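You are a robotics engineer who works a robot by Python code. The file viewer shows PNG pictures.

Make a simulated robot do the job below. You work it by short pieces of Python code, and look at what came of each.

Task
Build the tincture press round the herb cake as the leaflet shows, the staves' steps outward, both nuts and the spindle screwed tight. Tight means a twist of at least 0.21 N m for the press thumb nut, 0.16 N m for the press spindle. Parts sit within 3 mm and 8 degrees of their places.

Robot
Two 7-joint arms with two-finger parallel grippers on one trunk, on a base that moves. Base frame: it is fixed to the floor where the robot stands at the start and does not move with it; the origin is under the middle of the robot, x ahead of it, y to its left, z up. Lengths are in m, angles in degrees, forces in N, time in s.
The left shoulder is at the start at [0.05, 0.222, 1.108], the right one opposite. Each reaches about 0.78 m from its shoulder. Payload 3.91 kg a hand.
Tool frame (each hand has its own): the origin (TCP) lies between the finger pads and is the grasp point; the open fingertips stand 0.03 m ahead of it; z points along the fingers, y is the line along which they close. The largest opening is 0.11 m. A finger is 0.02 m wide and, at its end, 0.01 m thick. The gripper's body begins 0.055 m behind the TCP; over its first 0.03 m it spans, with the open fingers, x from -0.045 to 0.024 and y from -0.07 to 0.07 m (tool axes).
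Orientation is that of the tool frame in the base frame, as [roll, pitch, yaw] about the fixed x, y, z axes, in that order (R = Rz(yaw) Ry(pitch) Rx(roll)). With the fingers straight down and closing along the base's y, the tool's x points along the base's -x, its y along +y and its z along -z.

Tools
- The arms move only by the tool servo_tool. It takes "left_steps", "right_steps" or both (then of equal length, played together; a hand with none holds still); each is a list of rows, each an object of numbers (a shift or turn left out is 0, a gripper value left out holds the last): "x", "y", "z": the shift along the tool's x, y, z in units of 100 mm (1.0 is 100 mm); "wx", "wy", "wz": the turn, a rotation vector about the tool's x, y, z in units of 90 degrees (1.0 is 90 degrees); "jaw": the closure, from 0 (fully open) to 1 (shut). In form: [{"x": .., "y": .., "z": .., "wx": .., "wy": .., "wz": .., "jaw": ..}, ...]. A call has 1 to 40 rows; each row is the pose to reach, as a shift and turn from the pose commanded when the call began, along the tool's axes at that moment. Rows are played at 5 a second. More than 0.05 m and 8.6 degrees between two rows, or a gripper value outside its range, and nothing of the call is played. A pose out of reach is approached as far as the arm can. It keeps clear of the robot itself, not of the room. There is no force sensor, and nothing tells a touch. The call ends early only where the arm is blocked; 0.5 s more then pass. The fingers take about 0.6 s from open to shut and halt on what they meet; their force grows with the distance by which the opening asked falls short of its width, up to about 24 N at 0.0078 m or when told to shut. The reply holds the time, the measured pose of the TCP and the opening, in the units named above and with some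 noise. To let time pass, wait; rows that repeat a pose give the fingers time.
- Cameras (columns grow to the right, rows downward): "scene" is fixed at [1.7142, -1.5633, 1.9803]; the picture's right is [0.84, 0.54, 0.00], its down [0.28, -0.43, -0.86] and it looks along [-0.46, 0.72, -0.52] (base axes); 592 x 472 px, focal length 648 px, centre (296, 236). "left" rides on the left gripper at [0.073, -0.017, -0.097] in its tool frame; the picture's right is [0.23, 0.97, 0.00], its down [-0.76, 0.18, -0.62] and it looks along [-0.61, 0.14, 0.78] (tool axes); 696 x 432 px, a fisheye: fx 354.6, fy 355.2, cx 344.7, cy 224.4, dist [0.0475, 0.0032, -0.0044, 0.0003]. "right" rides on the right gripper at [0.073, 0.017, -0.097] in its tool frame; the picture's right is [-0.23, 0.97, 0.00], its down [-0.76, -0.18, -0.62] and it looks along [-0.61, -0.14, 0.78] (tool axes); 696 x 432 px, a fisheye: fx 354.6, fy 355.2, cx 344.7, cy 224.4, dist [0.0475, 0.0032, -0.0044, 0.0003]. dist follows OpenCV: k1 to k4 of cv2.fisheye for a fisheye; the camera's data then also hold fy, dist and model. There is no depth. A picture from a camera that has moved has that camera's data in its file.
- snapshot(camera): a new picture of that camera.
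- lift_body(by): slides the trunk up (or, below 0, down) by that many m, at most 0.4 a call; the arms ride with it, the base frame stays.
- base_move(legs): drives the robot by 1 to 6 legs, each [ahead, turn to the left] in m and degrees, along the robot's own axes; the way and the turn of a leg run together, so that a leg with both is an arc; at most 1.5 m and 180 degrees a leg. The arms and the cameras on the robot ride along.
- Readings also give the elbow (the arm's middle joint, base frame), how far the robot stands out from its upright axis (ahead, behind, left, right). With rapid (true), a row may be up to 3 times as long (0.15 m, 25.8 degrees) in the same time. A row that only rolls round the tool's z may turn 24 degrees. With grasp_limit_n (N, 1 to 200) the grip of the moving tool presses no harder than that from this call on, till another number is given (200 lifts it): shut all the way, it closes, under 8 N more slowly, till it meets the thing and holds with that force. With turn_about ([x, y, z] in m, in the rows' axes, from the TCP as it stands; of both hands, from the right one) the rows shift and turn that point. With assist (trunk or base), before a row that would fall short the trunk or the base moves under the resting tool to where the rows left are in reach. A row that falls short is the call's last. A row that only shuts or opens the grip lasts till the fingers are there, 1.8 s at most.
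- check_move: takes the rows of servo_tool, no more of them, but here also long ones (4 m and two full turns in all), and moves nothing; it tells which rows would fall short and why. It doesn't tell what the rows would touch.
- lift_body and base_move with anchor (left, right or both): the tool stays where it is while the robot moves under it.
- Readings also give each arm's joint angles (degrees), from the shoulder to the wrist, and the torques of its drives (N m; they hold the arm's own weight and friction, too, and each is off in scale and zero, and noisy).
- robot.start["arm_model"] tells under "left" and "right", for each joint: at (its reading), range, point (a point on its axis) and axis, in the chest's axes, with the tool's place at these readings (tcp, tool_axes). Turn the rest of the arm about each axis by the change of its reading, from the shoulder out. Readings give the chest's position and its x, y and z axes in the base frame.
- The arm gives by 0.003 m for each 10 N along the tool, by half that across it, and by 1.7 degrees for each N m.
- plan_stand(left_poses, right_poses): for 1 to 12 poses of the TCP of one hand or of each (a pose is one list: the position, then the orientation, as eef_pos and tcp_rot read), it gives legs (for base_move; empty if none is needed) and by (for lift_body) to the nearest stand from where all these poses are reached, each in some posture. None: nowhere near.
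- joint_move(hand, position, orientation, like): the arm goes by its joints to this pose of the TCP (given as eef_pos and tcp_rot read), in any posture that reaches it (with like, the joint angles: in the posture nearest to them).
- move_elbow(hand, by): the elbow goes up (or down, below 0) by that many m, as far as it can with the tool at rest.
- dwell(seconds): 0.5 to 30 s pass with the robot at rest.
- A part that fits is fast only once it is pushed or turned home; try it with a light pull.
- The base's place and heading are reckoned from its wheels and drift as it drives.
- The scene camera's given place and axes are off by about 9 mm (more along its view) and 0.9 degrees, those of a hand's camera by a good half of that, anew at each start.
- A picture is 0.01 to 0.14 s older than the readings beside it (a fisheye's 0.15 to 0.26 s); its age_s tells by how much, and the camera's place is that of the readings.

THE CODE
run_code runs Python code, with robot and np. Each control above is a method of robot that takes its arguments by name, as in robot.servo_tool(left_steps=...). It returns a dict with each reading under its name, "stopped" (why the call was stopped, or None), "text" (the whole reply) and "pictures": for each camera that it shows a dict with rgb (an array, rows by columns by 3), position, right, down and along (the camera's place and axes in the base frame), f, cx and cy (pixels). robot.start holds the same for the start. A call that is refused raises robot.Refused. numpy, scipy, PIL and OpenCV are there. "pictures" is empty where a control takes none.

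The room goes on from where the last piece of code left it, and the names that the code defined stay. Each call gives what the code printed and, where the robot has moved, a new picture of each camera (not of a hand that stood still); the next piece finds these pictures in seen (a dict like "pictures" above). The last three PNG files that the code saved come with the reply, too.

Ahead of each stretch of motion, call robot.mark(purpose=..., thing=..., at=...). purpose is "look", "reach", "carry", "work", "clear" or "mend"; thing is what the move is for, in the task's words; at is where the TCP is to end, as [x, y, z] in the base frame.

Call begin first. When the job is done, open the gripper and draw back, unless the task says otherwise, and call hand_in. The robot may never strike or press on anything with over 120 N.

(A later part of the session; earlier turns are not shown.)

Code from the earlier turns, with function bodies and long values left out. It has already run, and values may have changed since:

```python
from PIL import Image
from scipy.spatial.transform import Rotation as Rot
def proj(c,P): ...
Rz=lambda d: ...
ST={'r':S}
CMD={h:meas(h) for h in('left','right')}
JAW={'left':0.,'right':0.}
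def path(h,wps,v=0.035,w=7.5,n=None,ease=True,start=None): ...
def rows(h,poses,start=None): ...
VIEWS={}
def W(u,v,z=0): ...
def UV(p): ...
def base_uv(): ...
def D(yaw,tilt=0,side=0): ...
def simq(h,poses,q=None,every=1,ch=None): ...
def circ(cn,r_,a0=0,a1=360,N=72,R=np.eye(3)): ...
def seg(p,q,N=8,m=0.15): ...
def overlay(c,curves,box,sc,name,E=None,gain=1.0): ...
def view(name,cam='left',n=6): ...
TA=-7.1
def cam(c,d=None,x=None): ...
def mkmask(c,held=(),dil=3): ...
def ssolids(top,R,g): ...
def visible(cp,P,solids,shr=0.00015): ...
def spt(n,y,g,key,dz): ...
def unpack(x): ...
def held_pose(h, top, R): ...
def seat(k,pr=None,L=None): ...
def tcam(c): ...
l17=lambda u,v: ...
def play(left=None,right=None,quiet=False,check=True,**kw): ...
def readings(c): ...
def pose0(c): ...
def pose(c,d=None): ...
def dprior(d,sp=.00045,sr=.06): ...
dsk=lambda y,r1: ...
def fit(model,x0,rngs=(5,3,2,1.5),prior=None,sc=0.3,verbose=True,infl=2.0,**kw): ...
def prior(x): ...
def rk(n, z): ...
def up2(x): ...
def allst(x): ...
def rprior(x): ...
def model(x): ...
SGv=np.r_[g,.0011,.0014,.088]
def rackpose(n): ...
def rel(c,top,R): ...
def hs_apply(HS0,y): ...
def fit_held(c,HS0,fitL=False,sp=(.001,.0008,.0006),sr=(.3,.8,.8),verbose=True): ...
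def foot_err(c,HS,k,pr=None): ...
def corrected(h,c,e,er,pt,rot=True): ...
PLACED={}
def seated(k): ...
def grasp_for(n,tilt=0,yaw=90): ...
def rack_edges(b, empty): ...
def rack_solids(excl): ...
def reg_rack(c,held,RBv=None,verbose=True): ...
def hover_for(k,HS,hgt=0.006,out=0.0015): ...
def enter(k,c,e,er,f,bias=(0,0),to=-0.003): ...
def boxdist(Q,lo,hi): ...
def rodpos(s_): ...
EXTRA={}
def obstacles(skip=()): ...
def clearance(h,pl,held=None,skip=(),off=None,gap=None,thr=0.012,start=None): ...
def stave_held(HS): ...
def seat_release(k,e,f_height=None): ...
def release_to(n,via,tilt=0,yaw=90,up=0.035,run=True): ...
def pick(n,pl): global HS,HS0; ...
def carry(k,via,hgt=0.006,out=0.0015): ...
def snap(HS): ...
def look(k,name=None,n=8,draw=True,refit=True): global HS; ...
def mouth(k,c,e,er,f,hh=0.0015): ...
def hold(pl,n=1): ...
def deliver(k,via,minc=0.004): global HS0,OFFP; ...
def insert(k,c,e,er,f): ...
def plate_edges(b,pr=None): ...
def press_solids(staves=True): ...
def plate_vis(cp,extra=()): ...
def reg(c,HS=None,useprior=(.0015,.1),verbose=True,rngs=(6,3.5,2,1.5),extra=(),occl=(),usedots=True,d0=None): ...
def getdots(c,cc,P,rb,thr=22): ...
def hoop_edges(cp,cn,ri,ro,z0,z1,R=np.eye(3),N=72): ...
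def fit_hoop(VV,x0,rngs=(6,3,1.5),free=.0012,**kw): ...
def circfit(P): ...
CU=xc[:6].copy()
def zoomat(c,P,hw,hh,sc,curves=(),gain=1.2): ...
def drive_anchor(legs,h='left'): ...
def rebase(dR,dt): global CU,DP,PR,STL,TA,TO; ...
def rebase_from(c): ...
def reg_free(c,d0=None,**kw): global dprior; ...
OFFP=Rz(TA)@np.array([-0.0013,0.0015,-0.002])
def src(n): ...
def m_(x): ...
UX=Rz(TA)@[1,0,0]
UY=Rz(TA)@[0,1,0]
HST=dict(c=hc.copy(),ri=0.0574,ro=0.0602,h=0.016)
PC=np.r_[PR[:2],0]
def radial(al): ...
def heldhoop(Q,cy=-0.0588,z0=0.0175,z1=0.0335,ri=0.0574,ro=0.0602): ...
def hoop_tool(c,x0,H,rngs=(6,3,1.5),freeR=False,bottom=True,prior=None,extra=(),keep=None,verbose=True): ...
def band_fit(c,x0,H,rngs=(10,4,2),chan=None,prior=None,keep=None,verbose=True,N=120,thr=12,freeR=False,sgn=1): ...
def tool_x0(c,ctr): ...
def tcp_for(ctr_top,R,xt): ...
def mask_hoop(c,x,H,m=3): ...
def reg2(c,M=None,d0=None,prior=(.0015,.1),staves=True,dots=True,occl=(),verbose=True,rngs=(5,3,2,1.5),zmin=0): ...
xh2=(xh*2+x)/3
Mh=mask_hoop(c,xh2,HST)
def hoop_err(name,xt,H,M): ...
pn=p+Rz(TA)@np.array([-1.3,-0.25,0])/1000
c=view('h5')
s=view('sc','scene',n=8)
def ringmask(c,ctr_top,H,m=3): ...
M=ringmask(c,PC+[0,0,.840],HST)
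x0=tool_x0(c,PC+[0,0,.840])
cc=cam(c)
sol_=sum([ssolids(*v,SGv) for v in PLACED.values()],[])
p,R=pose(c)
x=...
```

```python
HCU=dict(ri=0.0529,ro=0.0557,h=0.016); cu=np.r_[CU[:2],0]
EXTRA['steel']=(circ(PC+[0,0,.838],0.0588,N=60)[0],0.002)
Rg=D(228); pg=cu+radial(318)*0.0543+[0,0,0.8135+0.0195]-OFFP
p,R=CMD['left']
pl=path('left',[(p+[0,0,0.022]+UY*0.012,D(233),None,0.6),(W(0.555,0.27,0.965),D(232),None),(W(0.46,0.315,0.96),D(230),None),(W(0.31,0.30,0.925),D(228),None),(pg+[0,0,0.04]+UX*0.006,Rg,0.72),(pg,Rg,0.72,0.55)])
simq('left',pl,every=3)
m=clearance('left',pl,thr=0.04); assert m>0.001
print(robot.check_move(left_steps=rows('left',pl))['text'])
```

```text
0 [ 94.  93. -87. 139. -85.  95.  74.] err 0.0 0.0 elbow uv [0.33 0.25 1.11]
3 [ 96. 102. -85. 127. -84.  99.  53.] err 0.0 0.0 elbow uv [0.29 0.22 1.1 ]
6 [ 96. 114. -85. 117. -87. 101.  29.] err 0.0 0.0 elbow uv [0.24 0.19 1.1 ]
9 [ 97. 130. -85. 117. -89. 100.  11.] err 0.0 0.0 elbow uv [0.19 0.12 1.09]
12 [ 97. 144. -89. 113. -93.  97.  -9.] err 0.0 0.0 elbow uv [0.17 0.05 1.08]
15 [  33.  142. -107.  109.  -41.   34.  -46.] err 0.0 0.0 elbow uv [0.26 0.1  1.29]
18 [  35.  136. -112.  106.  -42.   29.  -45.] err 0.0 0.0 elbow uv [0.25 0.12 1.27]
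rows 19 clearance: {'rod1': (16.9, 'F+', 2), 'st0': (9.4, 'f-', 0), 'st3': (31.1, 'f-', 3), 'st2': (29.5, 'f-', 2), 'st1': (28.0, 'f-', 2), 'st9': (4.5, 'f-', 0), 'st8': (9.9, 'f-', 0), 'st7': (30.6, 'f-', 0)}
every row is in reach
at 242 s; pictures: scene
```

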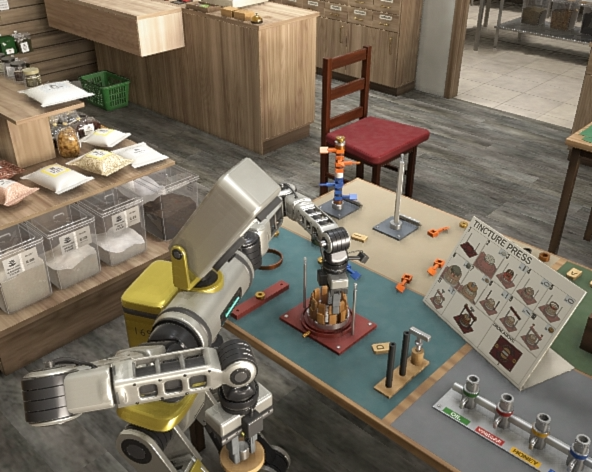

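```python
al=54
Rg=D(al+270); pg=cu+radial(al)*0.0543+[0,0,0.8135+0.0195]-OFFP
pl=path('left',[(p+[0,0,0.022]+UY*0.012,D(236),None,0.6),(W(0.555,0.28,0.965),D(254),None),(W(0.46,0.35,0.96),D(278),None),(W(0.31,0.365,0.925),D(305),None),(pg+[0,0,0.04]+UX*0.006,Rg,0.72),(pg,Rg,0.72,0.55)])
simq('left',pl,every=2)
m=clearance('left',pl,thr=0.04); assert m>0.001
print(robot.check_move(left_steps=rows('left',pl))['text'])
```

```text
0 [ 94.  93. -87. 138. -85.  96.  76.] err 0.0 0.0 elbow uv [0.33 0.25 1.11]
2 [ 96.  98. -85. 132. -84.  98.  72.] err 0.0 0.0 elbow uv [0.31 0.23 1.11]
4 [ 96. 104. -85. 121. -86. 100.  65.] err 0.0 0.0 elbow uv [0.28 0.22 1.1 ]
6 [ 96. 111. -85. 112. -88. 100.  64.] err 0.0 0.0 elbow uv [0.25 0.2  1.1 ]
8 [ 95. 118. -85. 107. -90. 100.  65.] err 0.0 0.0 elbow uv [0.23 0.17 1.1 ]
10 [ 95. 125. -87. 102. -91.  98.  64.] err 0.0 0.0 elbow uv [0.2  0.14 1.09]
12 [ 96. 133. -89.  97. -93.  96.  64.] err 0.0 0.0 elbow uv [0.19 0.11 1.09]
14 [ 98. 139. -94.  92. -96.  91.  65.] err 0.0 0.0 elbow uv [0.17 0.07 1.08]
16 [ 101.  141. -100.   88.  -98.   87.   67.] err 0.0 0.0 elbow uv [0.17 0.07 1.06]
18 [ 102.  141. -103.   87.  -99.   84.   67.] err 0.0 0.0 elbow uv [0.17 0.07 1.06]
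rows 19 clearance: {'rod1': (13.6, 'F+', 2), 'st0': (9.5, 'f-', 0), 'st3': (31.1, 'f-', 3), 'st2': (29.7, 'f-', 3), 'st1': (28.7, 'f-', 2), 'st9': (4.6, 'f-', 0), 'st8': (10.0, 'f-', 0), 'st7': (30.6, 'f-', 0)}
every row is in reach
at 242 s; pictures: scene
```

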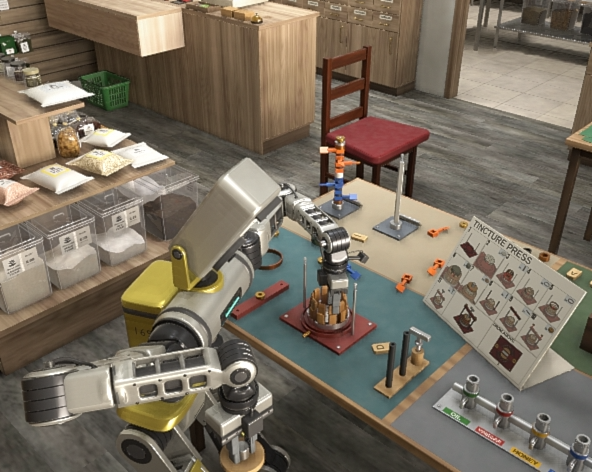

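```python
pl=path('left',[(p+[0,0,0.022]+UY*0.010-UX*0.008,D(236),None,0.6),(W(0.55,0.275,0.965),D(254),None),(W(0.46,0.35,0.96),D(278),None),(W(0.31,0.365,0.925),D(305),None),(pg+[0,0,0.04]+UX*0.004,Rg,0.72),(pg,Rg,0.72,0.55)])
m=clearance('left',pl,thr=0.02); assert m>0.001
robot.mark(purpose='reach',thing='copper hoop',at=[float(v) for v in pg])
play(left=hold(pl,1)); c=view('c0'); mkmask(c)
x0=tool_x0(c,cu+[0,0,.8135]); print(x0)
x=band_fit(c,x0,HCU,chan=[.6,.4,0],thr=8)
overlay(band_fit.ct,[band_fit.P,band_fit.ok],(60,0,420,290),4,'/tmp/a.png')
```

```text
rows 19 clearance: {'st0': (10.1, 'f-', 0), 'st9': (4.9, 'f-', 0), 'st8': (9.3, 'f-', 0)}
t 246.1 stopped None base [0.9286, -0.7063, 18.6] chest [0.9306, -0.7065, 1.108]
  left [0.7163, -0.077, 0.8325] [179.9, 0.3, 137.4] gap 0.0305 q [103.0, 140.8, -103.3, 86.6, -99.6, 84.5, 66.3] tau [-4.54, -1.82, 5.33, 0.2, -0.06, -0.08, 0.06] elb [0.642, -0.3528, 1.0538]
  err mm (table axes) left [-1.4  0.6 -2.5] deg [-0.1  -0.3   0.02]
[ 0.0005 -0.0539  0.0192  0.0932  0.1854]
n 64 med 0.09 top centre mm [ -3.49 -53.33  19.3 ] tilt [0.44 0.08] R 54.3 sd [0.04 0.05 0.11 0.19 0.2  0.  ]
at 246 s; pictures: scene, left, a.png
```

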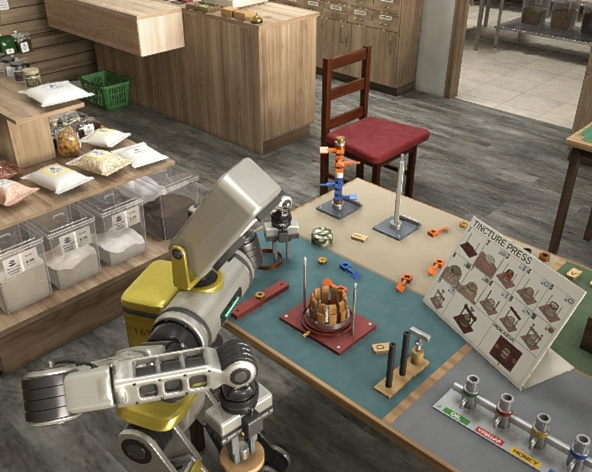

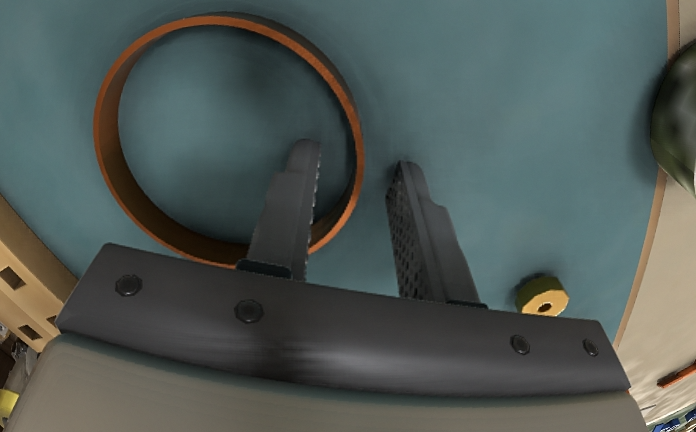

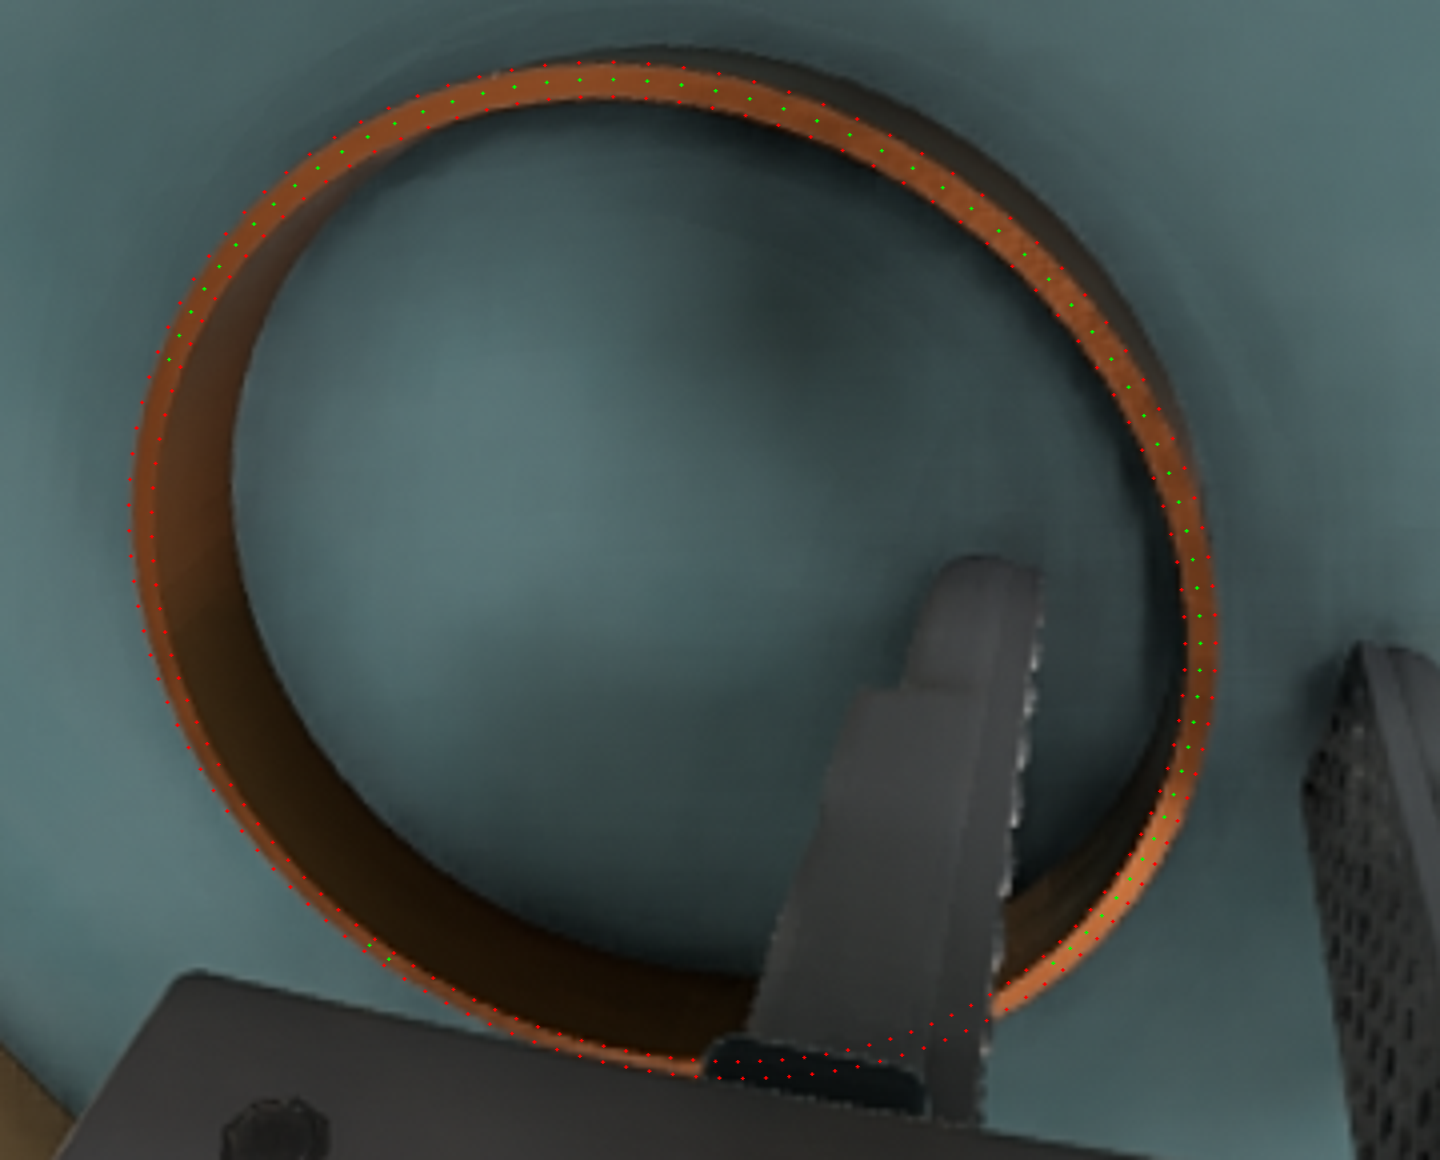

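```python
p,R=CMD['left']; pg=p+R@np.array([-0.0028,0.0008,0.0]); j0=JAW['left']
play(left=[(pg,R,j0+0.1),(pg,R,1.0),(pg,R,1.0),(pg,R,1.0)])
c=view('c1'); mkmask(c); xc=band_fit(c,np.r_[0,-.054,.0193,0,0],HCU,chan=[1,0,-.3],thr=8)
assert abs(xc[1]+.054)<.002 and 0.001<ST['r']['left_finger_gap']<0.005
pre=tcp_for(PC+[0,0,0.924],D(234),xc)+Rz(TA)@np.array([0.0005,-0.001,-0.001])
wps=[(pg+[0,0,0.04]+UX*0.008,R,1,0.7),(W(0.32,0.365,0.925),D(304),1),(W(0.48,0.365,0.955),D(272),1),(tcp_for(W(0.55,0.29,0.942),D(250),xc),D(250),1),(tcp_for(PC+UY*0.01+[0,0,0.935],D(236),xc),D(236),1,0.8),(pre,D(234),1,0.4)]
pl=path('left',wps)
simq('left',pl,every=4)
heldcu=lambda Q:heldhoop(Q,xc[1],xc[2],xc[2]+.016,HCU['ri'],HCU['ro'])
m=clearance('left',pl,held=heldcu,thr=0.04,gap=0.003); assert m>0.006
robot.mark(purpose='carry',thing='copper hoop',at=[float(v) for v in pre])
play(left=hold(pl,2)); c=view('c2'); mkmask(c); x=band_fit(c,xc,HCU,chan=[1,0,-.3],thr=8,rngs=(3,2))
Mc=mask_hoop(c,xc,HCU)
def hoop_err(name,xt,H,M,c=None):
    c=c or view(name); out=[]
    M=M|ringmask(c,PC+[0,0,.840],HST,2)
    for st in (False,True):
        reg2(c,M,staves=st,prior=(.002,.2),verbose=False)
        p,R=pose(c); top=p+R@xt[:3]; ax=-(R@Rot.from_rotvec(np.radians([xt[3],xt[4],0])).as_matrix())[:,2]
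        print('hoop mid rel. press mm',np.round((top-ax*0.008-PC)@Rz(TA)*1000,2),'axis tilt',np.round(np.degrees(ax@Rz(TA))[:2],2),'tcp z',round(p[2],4)); out.append(np.r_[top-ax*0.008-PC,ax,p[2]])
    return c,np.mean(out,0)
c,o=hoop_err('c2',xc,HCU,Mc,c)
overlay(cam(c),[reg2.P],(100,0,480,280),3,'/tmp/a.png',gain=1.3)
```

```text
t 247.0 stopped None base [0.9286, -0.7063, 18.6] chest [0.9306, -0.7065, 1.108]
  left [0.7203, -0.0766, 0.8312] [179.9, 0.3, 137.4] gap 0.0026 q [102.9, 140.9, -103.4, 87.3, -99.6, 84.5, 67.0] tau [-4.26, -2.17, 5.32, -0.03, -0.04, -0.08, 0.05] elb [0.6405, -0.3549, 1.0529]
  err mm (table axes) left [-0.2  2.5 -3.8] deg [-0.1  -0.3   0.02]
n 80 med 0.09 top centre mm [ -1.36 -53.74  19.34] tilt [0.24 0.18] R 54.3 sd [0.04 0.06 0.13 0.12 0.14 0.  ]
0 [ 102.  141. -101.   89.  -99.   86.   68.] err 0.0 0.0 elbow uv [0.17 0.07 1.06]
4 [ 97. 132. -90.  98. -94.  96.  65.] err 0.0 0.0 elbow uv [0.19 0.11 1.09]
8 [ 97. 115. -87. 103. -91.  99.  61.] err 0.0 0.0 elbow uv [0.24 0.18 1.1 ]
12 [ 97.  98. -88. 112. -87.  99.  66.] err 0.0 0.0 elbow uv [0.31 0.23 1.11]
16 [ 98.  95. -87. 133. -84.  98.  73.] err 0.0 0.0 elbow uv [0.32 0.24 1.11]
19 [ 96.  94. -89. 139. -85.  95.  73.] err 0.0 0.0 elbow uv [0.32 0.24 1.11]
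rows 20 clearance: {'rod-1': (32.7, 'held', 18), 'rod1': (20.6, 'F+', 16), 'st5': (7.9, 'held', 19), 'st0': (9.4, 'held', 19), 'st4': (8.0, 'held', 19), 'st3': (8.3, 'held', 19), 'st2': (8.8, 'held', 19), 'st1': (9.2, 'held', 19), 'st9': (9.1, 'held', 19), 'st8': (8.7, 'held', 19), 'st6': (8.0, 'held', 19), 'st7': (8.2, 'held', 19)}
t 251.5 stopped None base [0.9286, -0.7063, 18.6] chest [0.931, -0.7056, 1.1061]
  left [1.0755, -0.3055, 0.9438] [179.8, 0.2, 47.4] gap 0.0026 q [89.1, 94.7, -82.1, 138.7, -84.4, 94.4, 73.1] tau [4.43, 1.13, 4.55, -1.11, -0.05, -0.04, 0.04] elb [0.8073, -0.1976, 1.1099]
  err mm (table axes) left [-0.1  0.9 -0.5] deg [-0.28 -0.04  0.02]
n 62 med 0.1 top centre mm [ -1.44 -53.86  19.82] tilt [-0.27  0.07] R 54.3 sd [0.05 0.13 0.19 0.14 0.26 0.  ]
hoop mid rel. press mm [  0.01   0.16 915.86] axis tilt [ 0.11 -0.17] tcp z 0.9432
hoop mid rel. press mm [  0.02   0.64 916.32] axis tilt [0.06 0.03] tcp z 0.9439
at 252 s; pictures: scene, left, a.png
```

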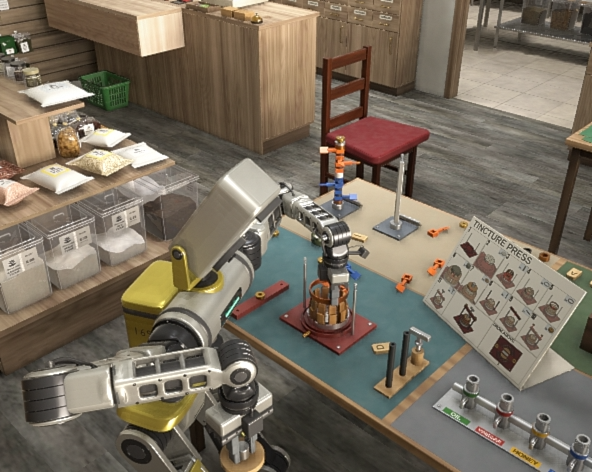

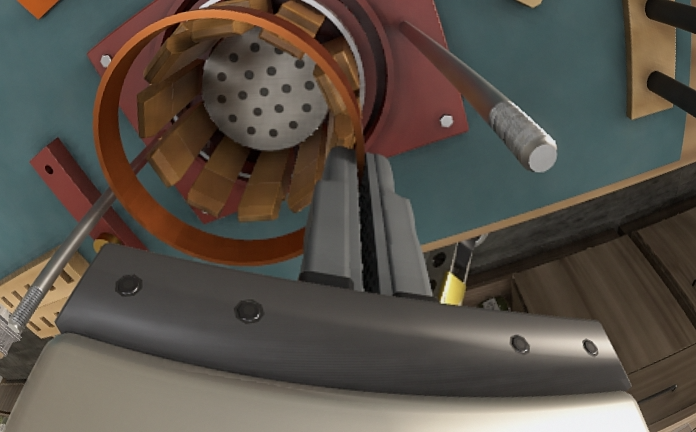

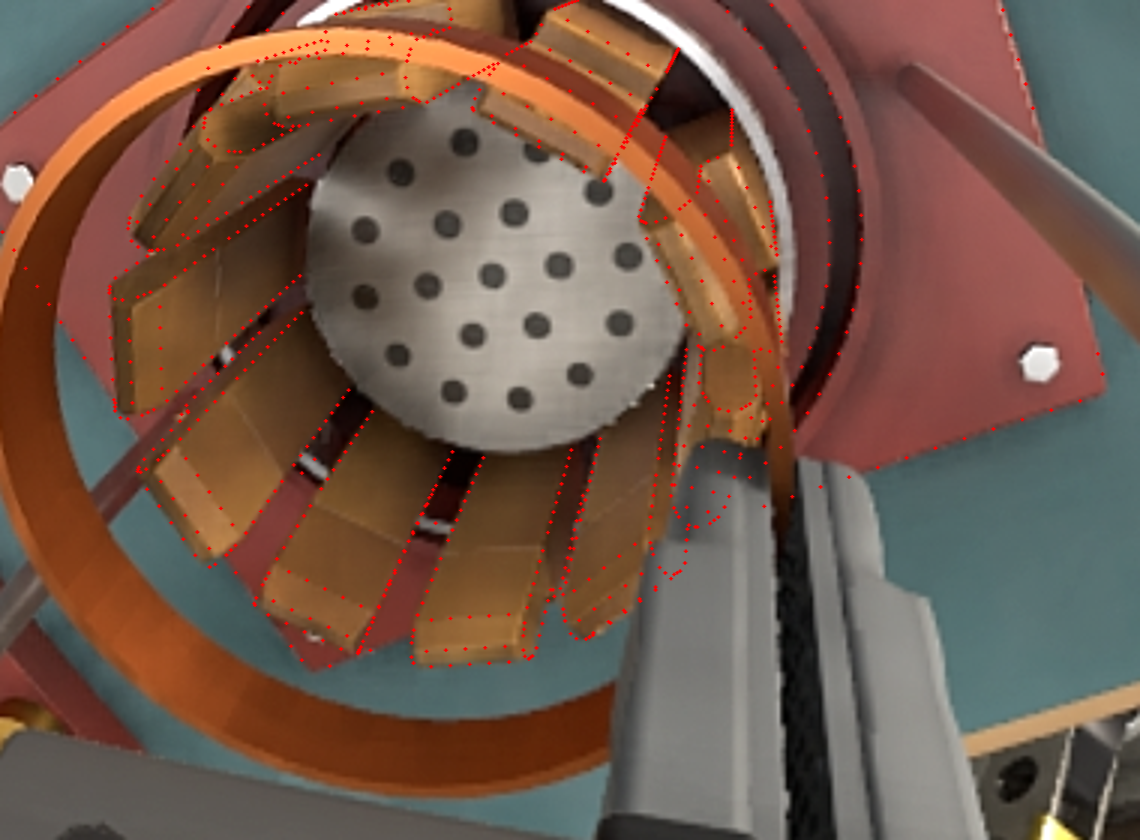

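```python
p,R=CMD['left']; pn=p+Rz(TA)@np.array([-0.0003,-0.0003,0])-[0,0,o[-1]-0.9317]
pl=path('left',[(pn,R,1,0.2)]); print(len(pl))
play(left=hold(pl,2),quiet=True); c,o=hoop_err('c3',xc,HCU,Mc)
assert np.linalg.norm(o[:2])<0.0016
robot.mark(purpose='clear',thing='copper hoop',at=[float(v) for v in pn])
play(left=[(pn,R,0.68)]*3); c=view('c4')
Image.fromarray(np.clip(c['f32']*1.2,0,255).astype(np.uint8)).resize((1392,864),Image.LANCZOS).save('/tmp/a.png')
s=view('sc','scene',n=8); Image.fromarray(np.clip(s['f32'],0,255).astype(np.uint8)).crop((270,240,390,370)).resize((960,1040),Image.BICUBIC).save('/tmp/b.png')
```

```text
4
hoop mid rel. press mm [ -0.08   0.54 904.65] axis tilt [ 0.11 -0.17] tcp z 0.932
hoop mid rel. press mm [  0.14   1.   905.18] axis tilt [0.2  0.02] tcp z 0.9326
t 253.8 stopped None base [0.9286, -0.7063, 18.6] chest [0.931, -0.7057, 1.1061]
  left [1.0744, -0.3052, 0.9316] [179.7, -0.2, 47.5] gap 0.0354 q [87.4, 95.2, -83.4, 139.2, -87.0, 92.0, 73.0] tau [4.06, 0.38, 4.33, -1.02, -0.06, -0.09, 0.05] elb [0.807, -0.1992, 1.1106]
  err mm (table axes) left [-1.   1.4 -0.9] deg [-0.01 -0.36  0.12]
at 254 s; pictures: scene, left, a.png, b.png
```

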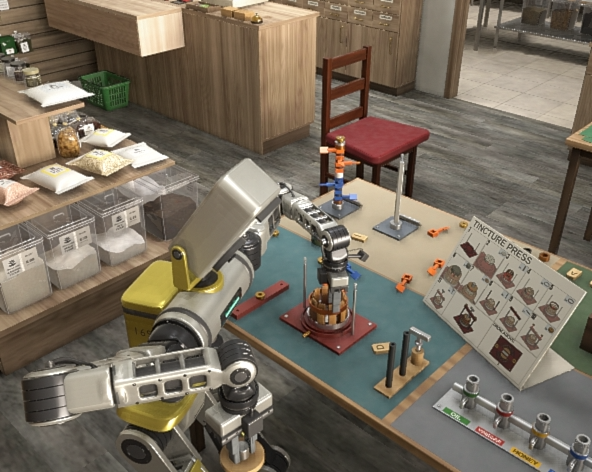

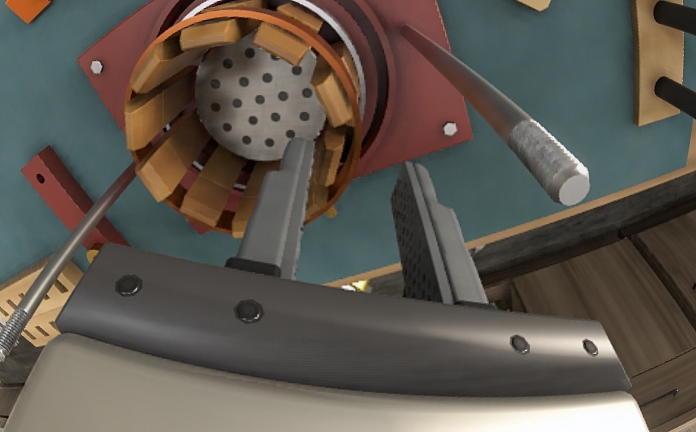

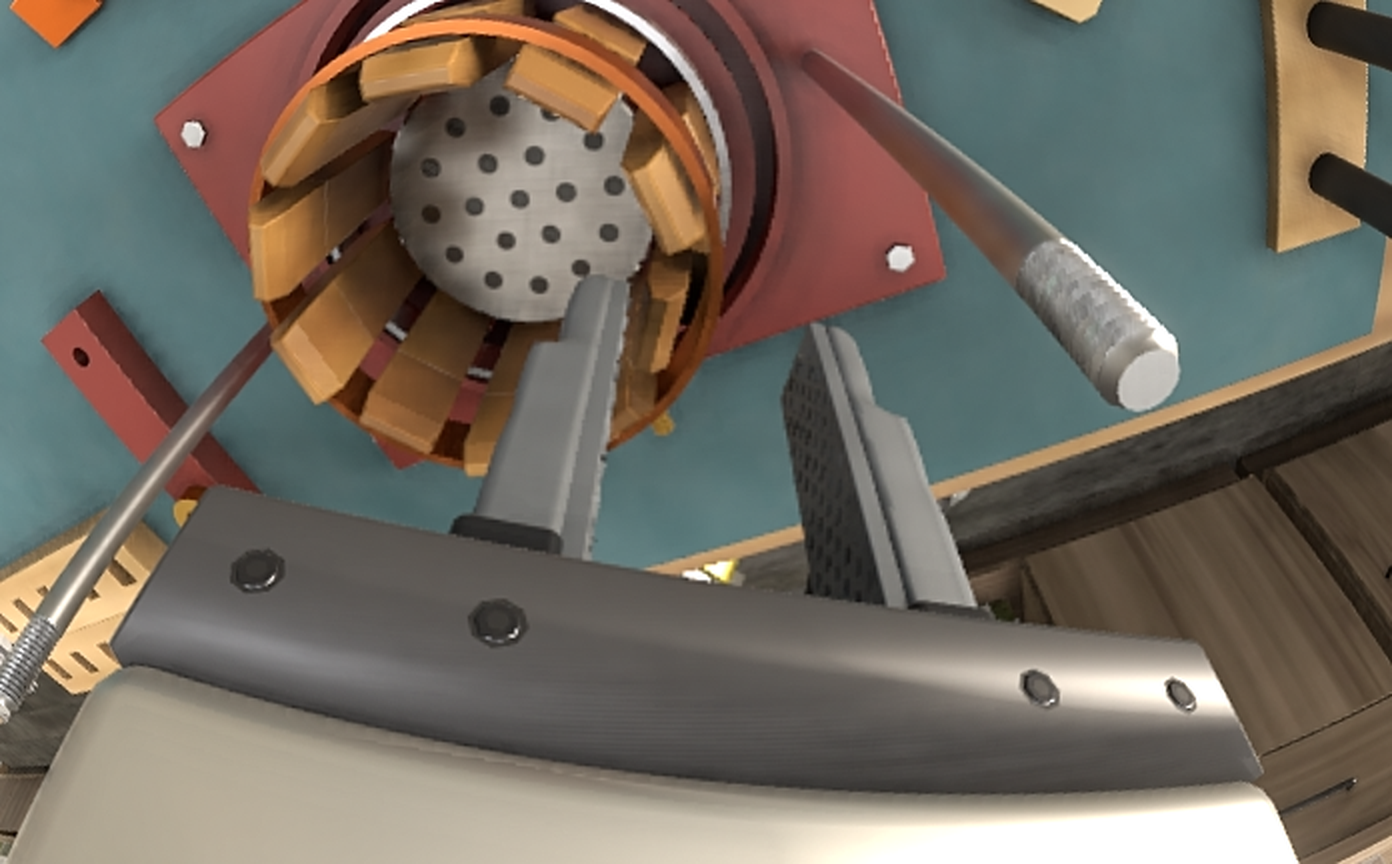

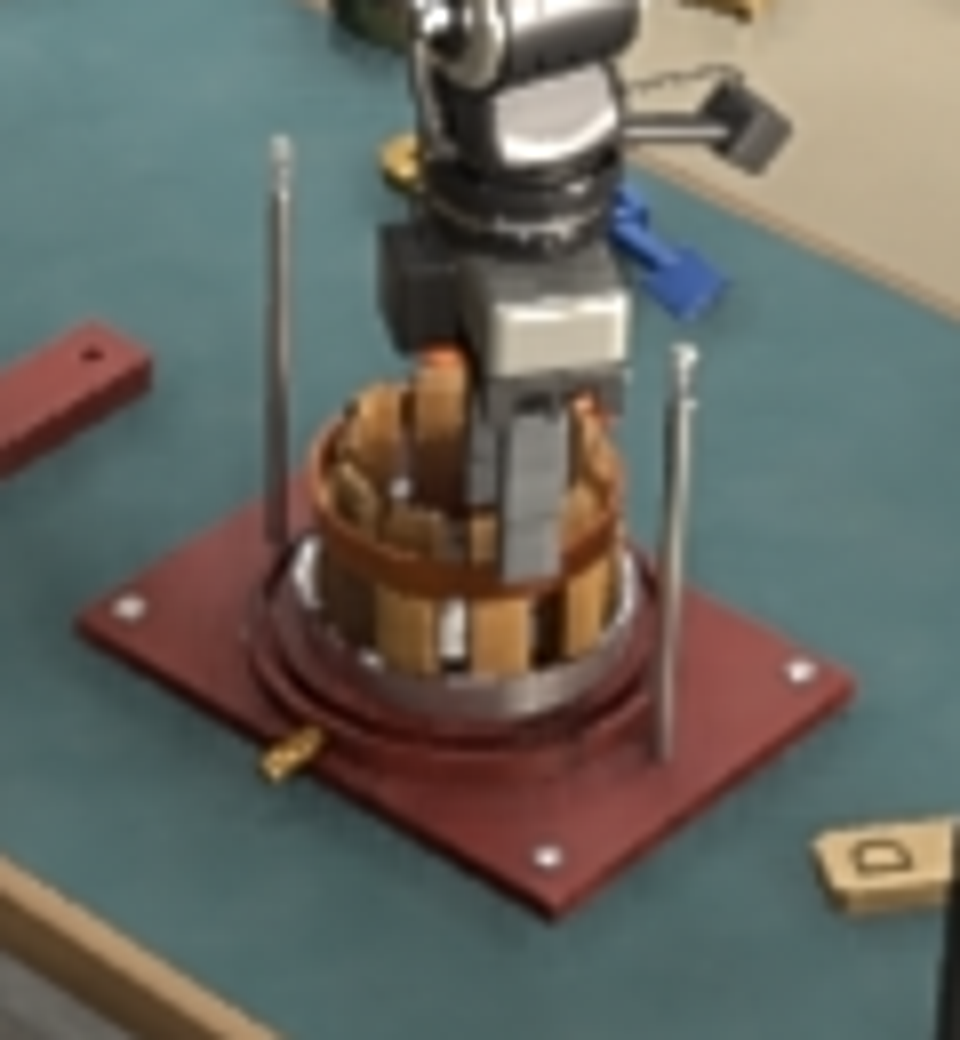

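```python
def allmask(c): return ringmask(c,PC+[0,0,.840],HST,2)|ringmask(c,PC+[0,0,.888],HCU,2)
reg2(c,allmask(c),staves=False,prior=(.002,.2)); mkmask(c)
x0=tool_x0(c,PC+[0,0,.888]); cc=cam(c); p,R=pose(c)
x=band_fit(c,x0,HCU,rngs=(4,2),chan=[1,-.3,-.5],thr=5,keep=lambda P:visible(cc['position'],P@R.T+p,sol_,shr=-0.0008),N=200)
print((p+R@x[:3]-PC)@Rz(TA)*1000, x[3:5]-x0[3:5])
overlay(band_fit.ct,[band_fit.P,band_fit.ok],(100,0,420,260),3,'/tmp/a.png',gain=1.3)
EXTRA['copper']=(circ(PC+[0,0,.886],0.0543,N=60)[0],0.002)
ck=W(0.237,0.532,0.82); ims=[]
for nm,v in VIEWS.items():
    if v['cam']=='scene': continue
    try: cv=cam(v)
    except Exception as e: continue
    dvec=ck-cv['position']; 
    if dvec@cv['along']<0: continue
    uv=proj(cv,ck[None])[0]
    if 10<uv[0]<686 and 10<uv[1]<270: print(nm,np.round(uv),round(np.linalg.norm(dvec),3),'elev',round(np.degrees(np.arcsin(-dvec[2]/np.linalg.norm(dvec)))))
```

```text
n 80 med res 0.106 inl 0.99
dots 13 [ 0.01 -0.02]
reg d mm [-1.22  1.72 -0.29] [ 0.19  0.05 -0.12] sd [0.2  0.24 0.17]
n 99 med 0.11 top centre mm [ -3.6  -53.17  44.68] tilt [ 0.41 -0.15] R 54.3 sd [0.04 0.05 0.14 0.19 0.18 0.  ]
[ -0.6767  -1.5814 886.7408] [0.236  0.2333]
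L1 [332.  39.] 0.637 elev 46
L0 [360. 246.] 0.678 elev 48
R0 [605. 250.] 0.8 elev 33
L9 [419. 204.] 0.681 elev 41
L15 [240. 236.] 0.553 elev 17
L16 [233. 260.] 0.542 elev 14
L17 [293. 199.] 0.578 elev 25
g_B4 [202. 253.] 0.554 elev 13
ring [129. 253.] 0.536 elev 37
t1 [130. 252.] 0.536 elev 37
t2 [223. 263.] 0.393 elev 42
at 254 s; pictures: a.png
```

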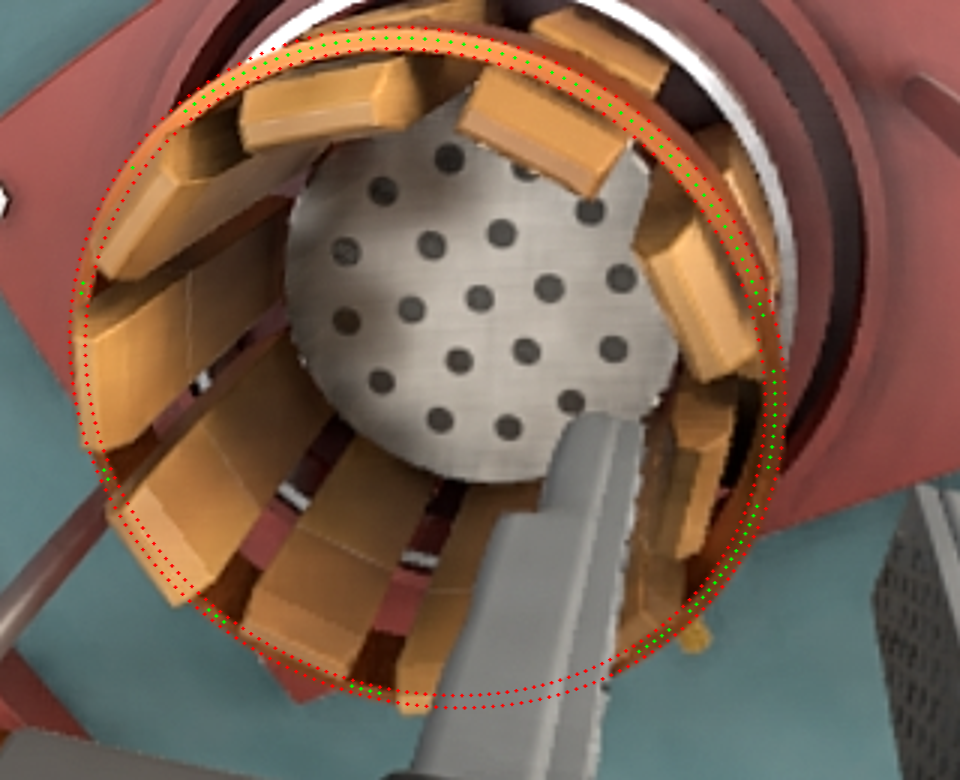

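```python
ims=[]
for nm in ('L15','L16','g_B4','L17','t1','t2','c0','L1'):
    v=VIEWS[nm]; cv=cam(v); uv=proj(cv,ck[None])[0]; hw=int(355*0.06/np.linalg.norm(ck-cv['position'])*1.1); 
    if nm=='c0': uv=np.array([660,125]); hw=90
    im=Image.fromarray(np.clip(v['f32']*1.25,0,255).astype(np.uint8)).crop((int(uv[0]-hw),int(uv[1]-hw),int(uv[0]+hw),int(uv[1]+hw))).resize((400,400),Image.BICUBIC); ims.append(np.array(im))
Image.fromarray(np.vstack([np.hstack(ims[:4]),np.hstack(ims[4:])])).save('/tmp/a.png')
```

```text
at 254 s; pictures: a.png
```

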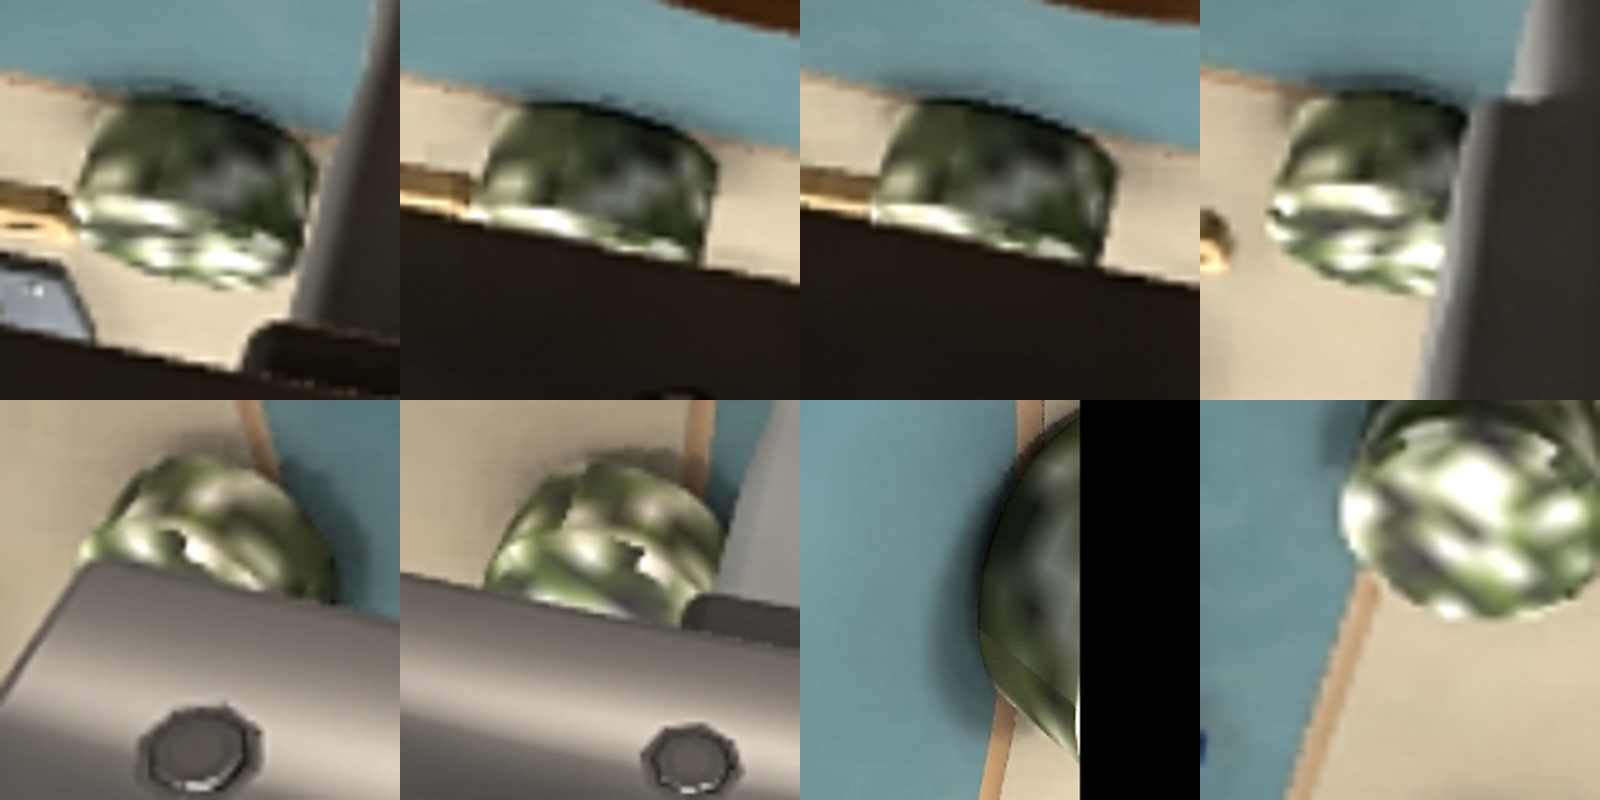

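```python
def cyl_sil(cp,ctr,r,z0,z1,R=np.eye(3),N=48,ch=0.0,top=False):
    """silhouette of an upright cylinder; returns P,T,K (K computed for visibility)"""
    o=np.array([ctr[0],ctr[1],0.]) if len(ctr)==2 else np.array(ctr,float); c_=(cp-o)@R
    Pt,Tt=circ([0,0,z1],r-ch,N=N); Pb,Tb=circ([0,0,z0],r-ch,N=N); nrm=Pt*[1,1,0]/(r-ch); hd=c_*[1,1,0]; dd=np.linalg.norm(hd); cs=nrm@hd/dd-r/dd
    a0=np.arctan2(hd[1],hd[0]); da=np.arccos(min(r/dd,1)); Ps=[Pt,Pb];Ts=[Tt,Tb];K=[(cs<-0.1)|top,cs>0.1]
    for s_ in(-1,1):
        q=np.array([np.cos(a0+s_*da),np.sin(a0+s_*da),0])*r; p,t=seg(q+[0,0,z0],q+[0,0,z1],8,0.2); Ps.append(p);Ts.append(t);K.append(np.full(len(p),dd>r*1.3))
    return np.vstack(Ps)@R.T+o,np.vstack(Ts)@R.T,np.concatenate(K)
VV=[VIEWS[n] for n in ('L15','L16','t1','t2','c0')]
for v in VV: mkmask(v)
x0=np.r_[ck[:2],0.037,0.838,np.zeros(2*3)]
Ks=[cyl_sil(cam(v)['position'],x0[:2],x0[2],.798,x0[3])[2] for v in VV]
def m_(x):
    out=[]
    for i,(v,K) in enumerate(zip(VV,Ks)):
        off=x[4:6] if i<2 else (x[6:8] if i==2 else (x[8:10] if i==4 else np.zeros(2)))
        cv=cam(v); P,T,_=cyl_sil(cv['position'],x[:2]+off,x[2],.798,x[3]); out.append((cv,P[K],T[K]))
    return out
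x=fit(m_,x0,rngs=(5,3,2,1.5),prior=lambda x:list(x[4:6]/.006)+list(x[6:]/.002)); print(UV(np.r_[x[:2],0]),x[2:],fit.sd)
ims=[]
for (cv,P,T) in m_(x):
    uv=proj(cv,P); b=uv.mean(0); hw=int(np.ptp(uv,axis=0).max()*0.7); overlay(cv,[P],(int(b[0]-hw),int(b[1]-hw),int(b[0]+hw),int(b[1]+hw)),400/(2*hw),'/tmp/t_.png',gain=1.2); ims.append(np.array(Image.open('/tmp/t_.png').resize((400,400))))
import os; os.remove('/tmp/t_.png')
Image.fromarray(np.vstack([np.hstack(ims[:3]),np.hstack(ims[3:]+[ims[0]*0])])).save('/tmp/a.png'); CK=x[:4].copy()
```

```text
n 116 med res 0.283 inl 0.75
[[0.2388 0.5302 0.    ]] [ 0.0359  0.8308  0.0028  0.0054 -0.0012  0.0002 -0.0018  0.0003] [0.0006 0.0004 0.0004 0.0006 0.0007 0.001  0.0006 0.0006 0.0007 0.0007]
at 254 s; pictures: a.png
```

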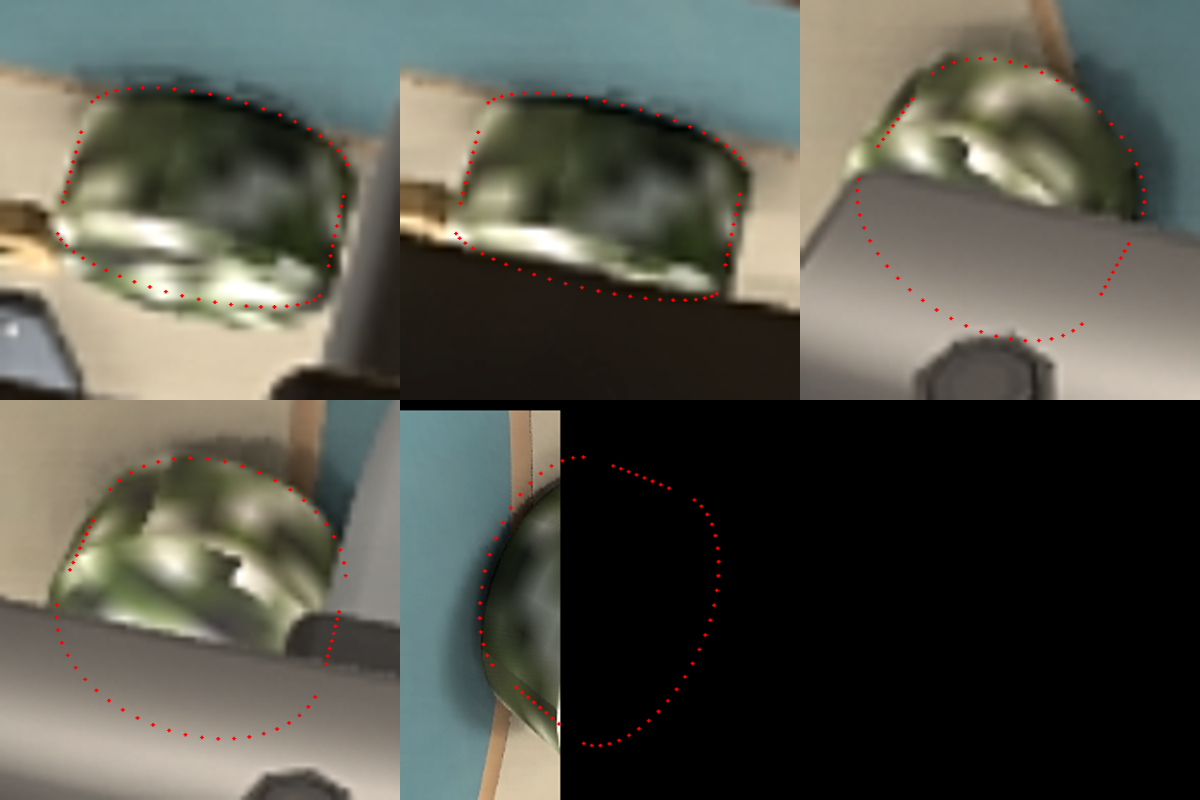

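```python
ckc=W(0.238,0.531,0)
def lean_y(psi,th): # fingers swing toward tool +x by th
    return D(psi)@Rot.from_rotvec([0,np.radians(th),0]).as_matrix()
p,R=CMD['left']
for th in (9,11,13):
    Rg=lean_y(288,th); tip=ckc+[0,0,0.820]; pg=tip-Rg[:,2]*0.0275+[0,0,0.0025]-OFFP*[1,1,0.5]
    pl=path('left',[(p+[0,0,0.022]+UY*0.010-UX*0.008,D(236),None,0.6),(W(0.545,0.275,0.965),lean_y(248,1),0.6),(W(0.43,0.40,0.965),lean_y(268,5),0.25),(pg+[0,0,0.055]+UX*0.02-UY*0.012,lean_y(286,th),0),(pg,Rg,0,0.55)])
    print(th,UV(pg),robot.check_move(left_steps=rows('left',pl))['text'][:200]); simq('left',pl,every=6)
m=clearance('left',pl,thr=0.02)
```

```text
9 [[0.2406 0.5254 0.8507]] every row is in reach
0 [ 89.  95. -82. 139. -84.  95.  74.] err 0.0 0.0 elbow uv [0.32 0.24 1.11]
6 [ 90. 112. -80. 113. -89.  97.  52.] err 0.0 0.0 elbow uv [0.25 0.19 1.11]
12 [ 90. 116. -85.  75. -95.  89.  31.] err 0.0 0.0 elbow uv [0.24 0.18 1.11]
18 [  98.  106. -110.   40.  -85.   72.   17.] err 0.0 0.0 elbow uv [0.27 0.21 1.09]
19 [ 100.  105. -113.   39.  -83.   71.   17.] err 0.0 0.0 elbow uv [0.28 0.21 1.09]
11 [[0.2409 0.5245 0.8505]] every row is in reach
0 [ 89.  95. -82. 139. -84.  95.  74.] err 0.0 0.0 elbow uv [0.32 0.24 1.11]
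6 [ 90. 112. -80. 113. -88.  97.  52.] err 0.0 0.0 elbow uv [0.25 0.19 1.11]
12 [ 90. 116. -85.  76. -96.  88.  32.] err 0.0 0.0 elbow uv [0.23 0.18 1.11]
18 [  98.  108. -109.   45.  -88.   70.   20.] err 0.0 0.0 elbow uv [0.26 0.2  1.09]
19 [  99.  108. -111.   44.  -87.   69.   20.] err 0.0 0.0 elbow uv [0.27 0.21 1.09]
13 [[0.2412 0.5236 0.8503]] every row is in reach
0 [ 89.  95. -82. 139. -84.  95.  74.] err 0.0 0.0 elbow uv [0.32 0.24 1.11]
6 [ 90. 112. -80. 113. -88.  97.  52.] err 0.0 0.0 elbow uv [0.25 0.19 1.11]
12 [ 90. 117. -85.  77. -96.  87.  32.] err 0.0 0.0 elbow uv [0.23 0.17 1.11]
18 [  98.  110. -108.   49.  -91.   68.   23.] err 0.0 0.0 elbow uv [0.26 0.2  1.09]
19 [  99.  110. -110.   48.  -90.   67.   23.] err 0.0 0.0 elbow uv [0.26 0.2  1.09]
rows 20 clearance: {'st0': (10.4, 'f-', 0), 'st9': (8.8, 'f-', 0), 'st8': (11.3, 'f-', 0)}
at 254 s; pictures: scene
```

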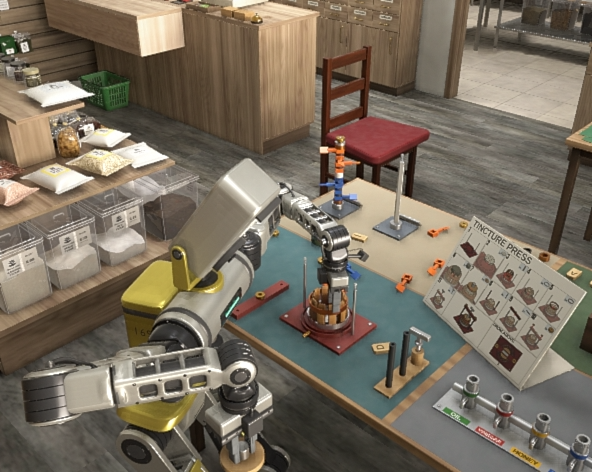

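```python
th=10; Rg=lean_y(288,th); tip=ckc+[0,0,0.820]; pg=tip-Rg[:,2]*0.0275+[0,0,0.0025]-OFFP*[1,1,0.5]
pl=path('left',[(p+[0,0,0.022]+UY*0.010-UX*0.008,D(236),None,0.6),(W(0.545,0.275,0.965),lean_y(248,1),0.6),(W(0.42,0.41,0.96),lean_y(268,5),0.25),(pg+[0,0,0.05]+UX*0.008-UY*0.008,lean_y(287,th),0),(pg,Rg,0,0.55)])
assert clearance('left',pl,thr=0.02)>0.003
robot.mark(purpose='reach',thing='herb cake',at=[float(v) for v in pg])
play(left=hold(pl,1)); c=view('k0'); mkmask(c)
cc=cam(c); P,T,K=cyl_sil(cc['position'],ckc[:2],0.038,0.798,0.833,top=True)
overlay(cc,[P[K]],(0,0,696,432),2,'/tmp/a.png')
```

```text
rows 20 clearance: {'st0': (10.4, 'f-', 0), 'st9': (8.8, 'f-', 0), 'st8': (11.3, 'f-', 0)}
t 258.2 stopped None base [0.9286, -0.7063, 18.6] chest [0.9303, -0.708, 1.1053]
  left [0.7586, 0.093, 0.8477] [-180.0, -9.8, 101.2] gap 0.1084 q [97.9, 105.6, -112.9, 40.3, -82.5, 69.2, 17.5] tau [0.36, -1.97, 3.57, -1.83, -0.03, -0.32, 0.03] elb [0.7571, -0.2209, 1.0878]
  err mm (table axes) left [-1.1  0.8 -2.9] deg [-0.19 -0.06 -0.18]
at 258 s; pictures: scene, left, a.png
```

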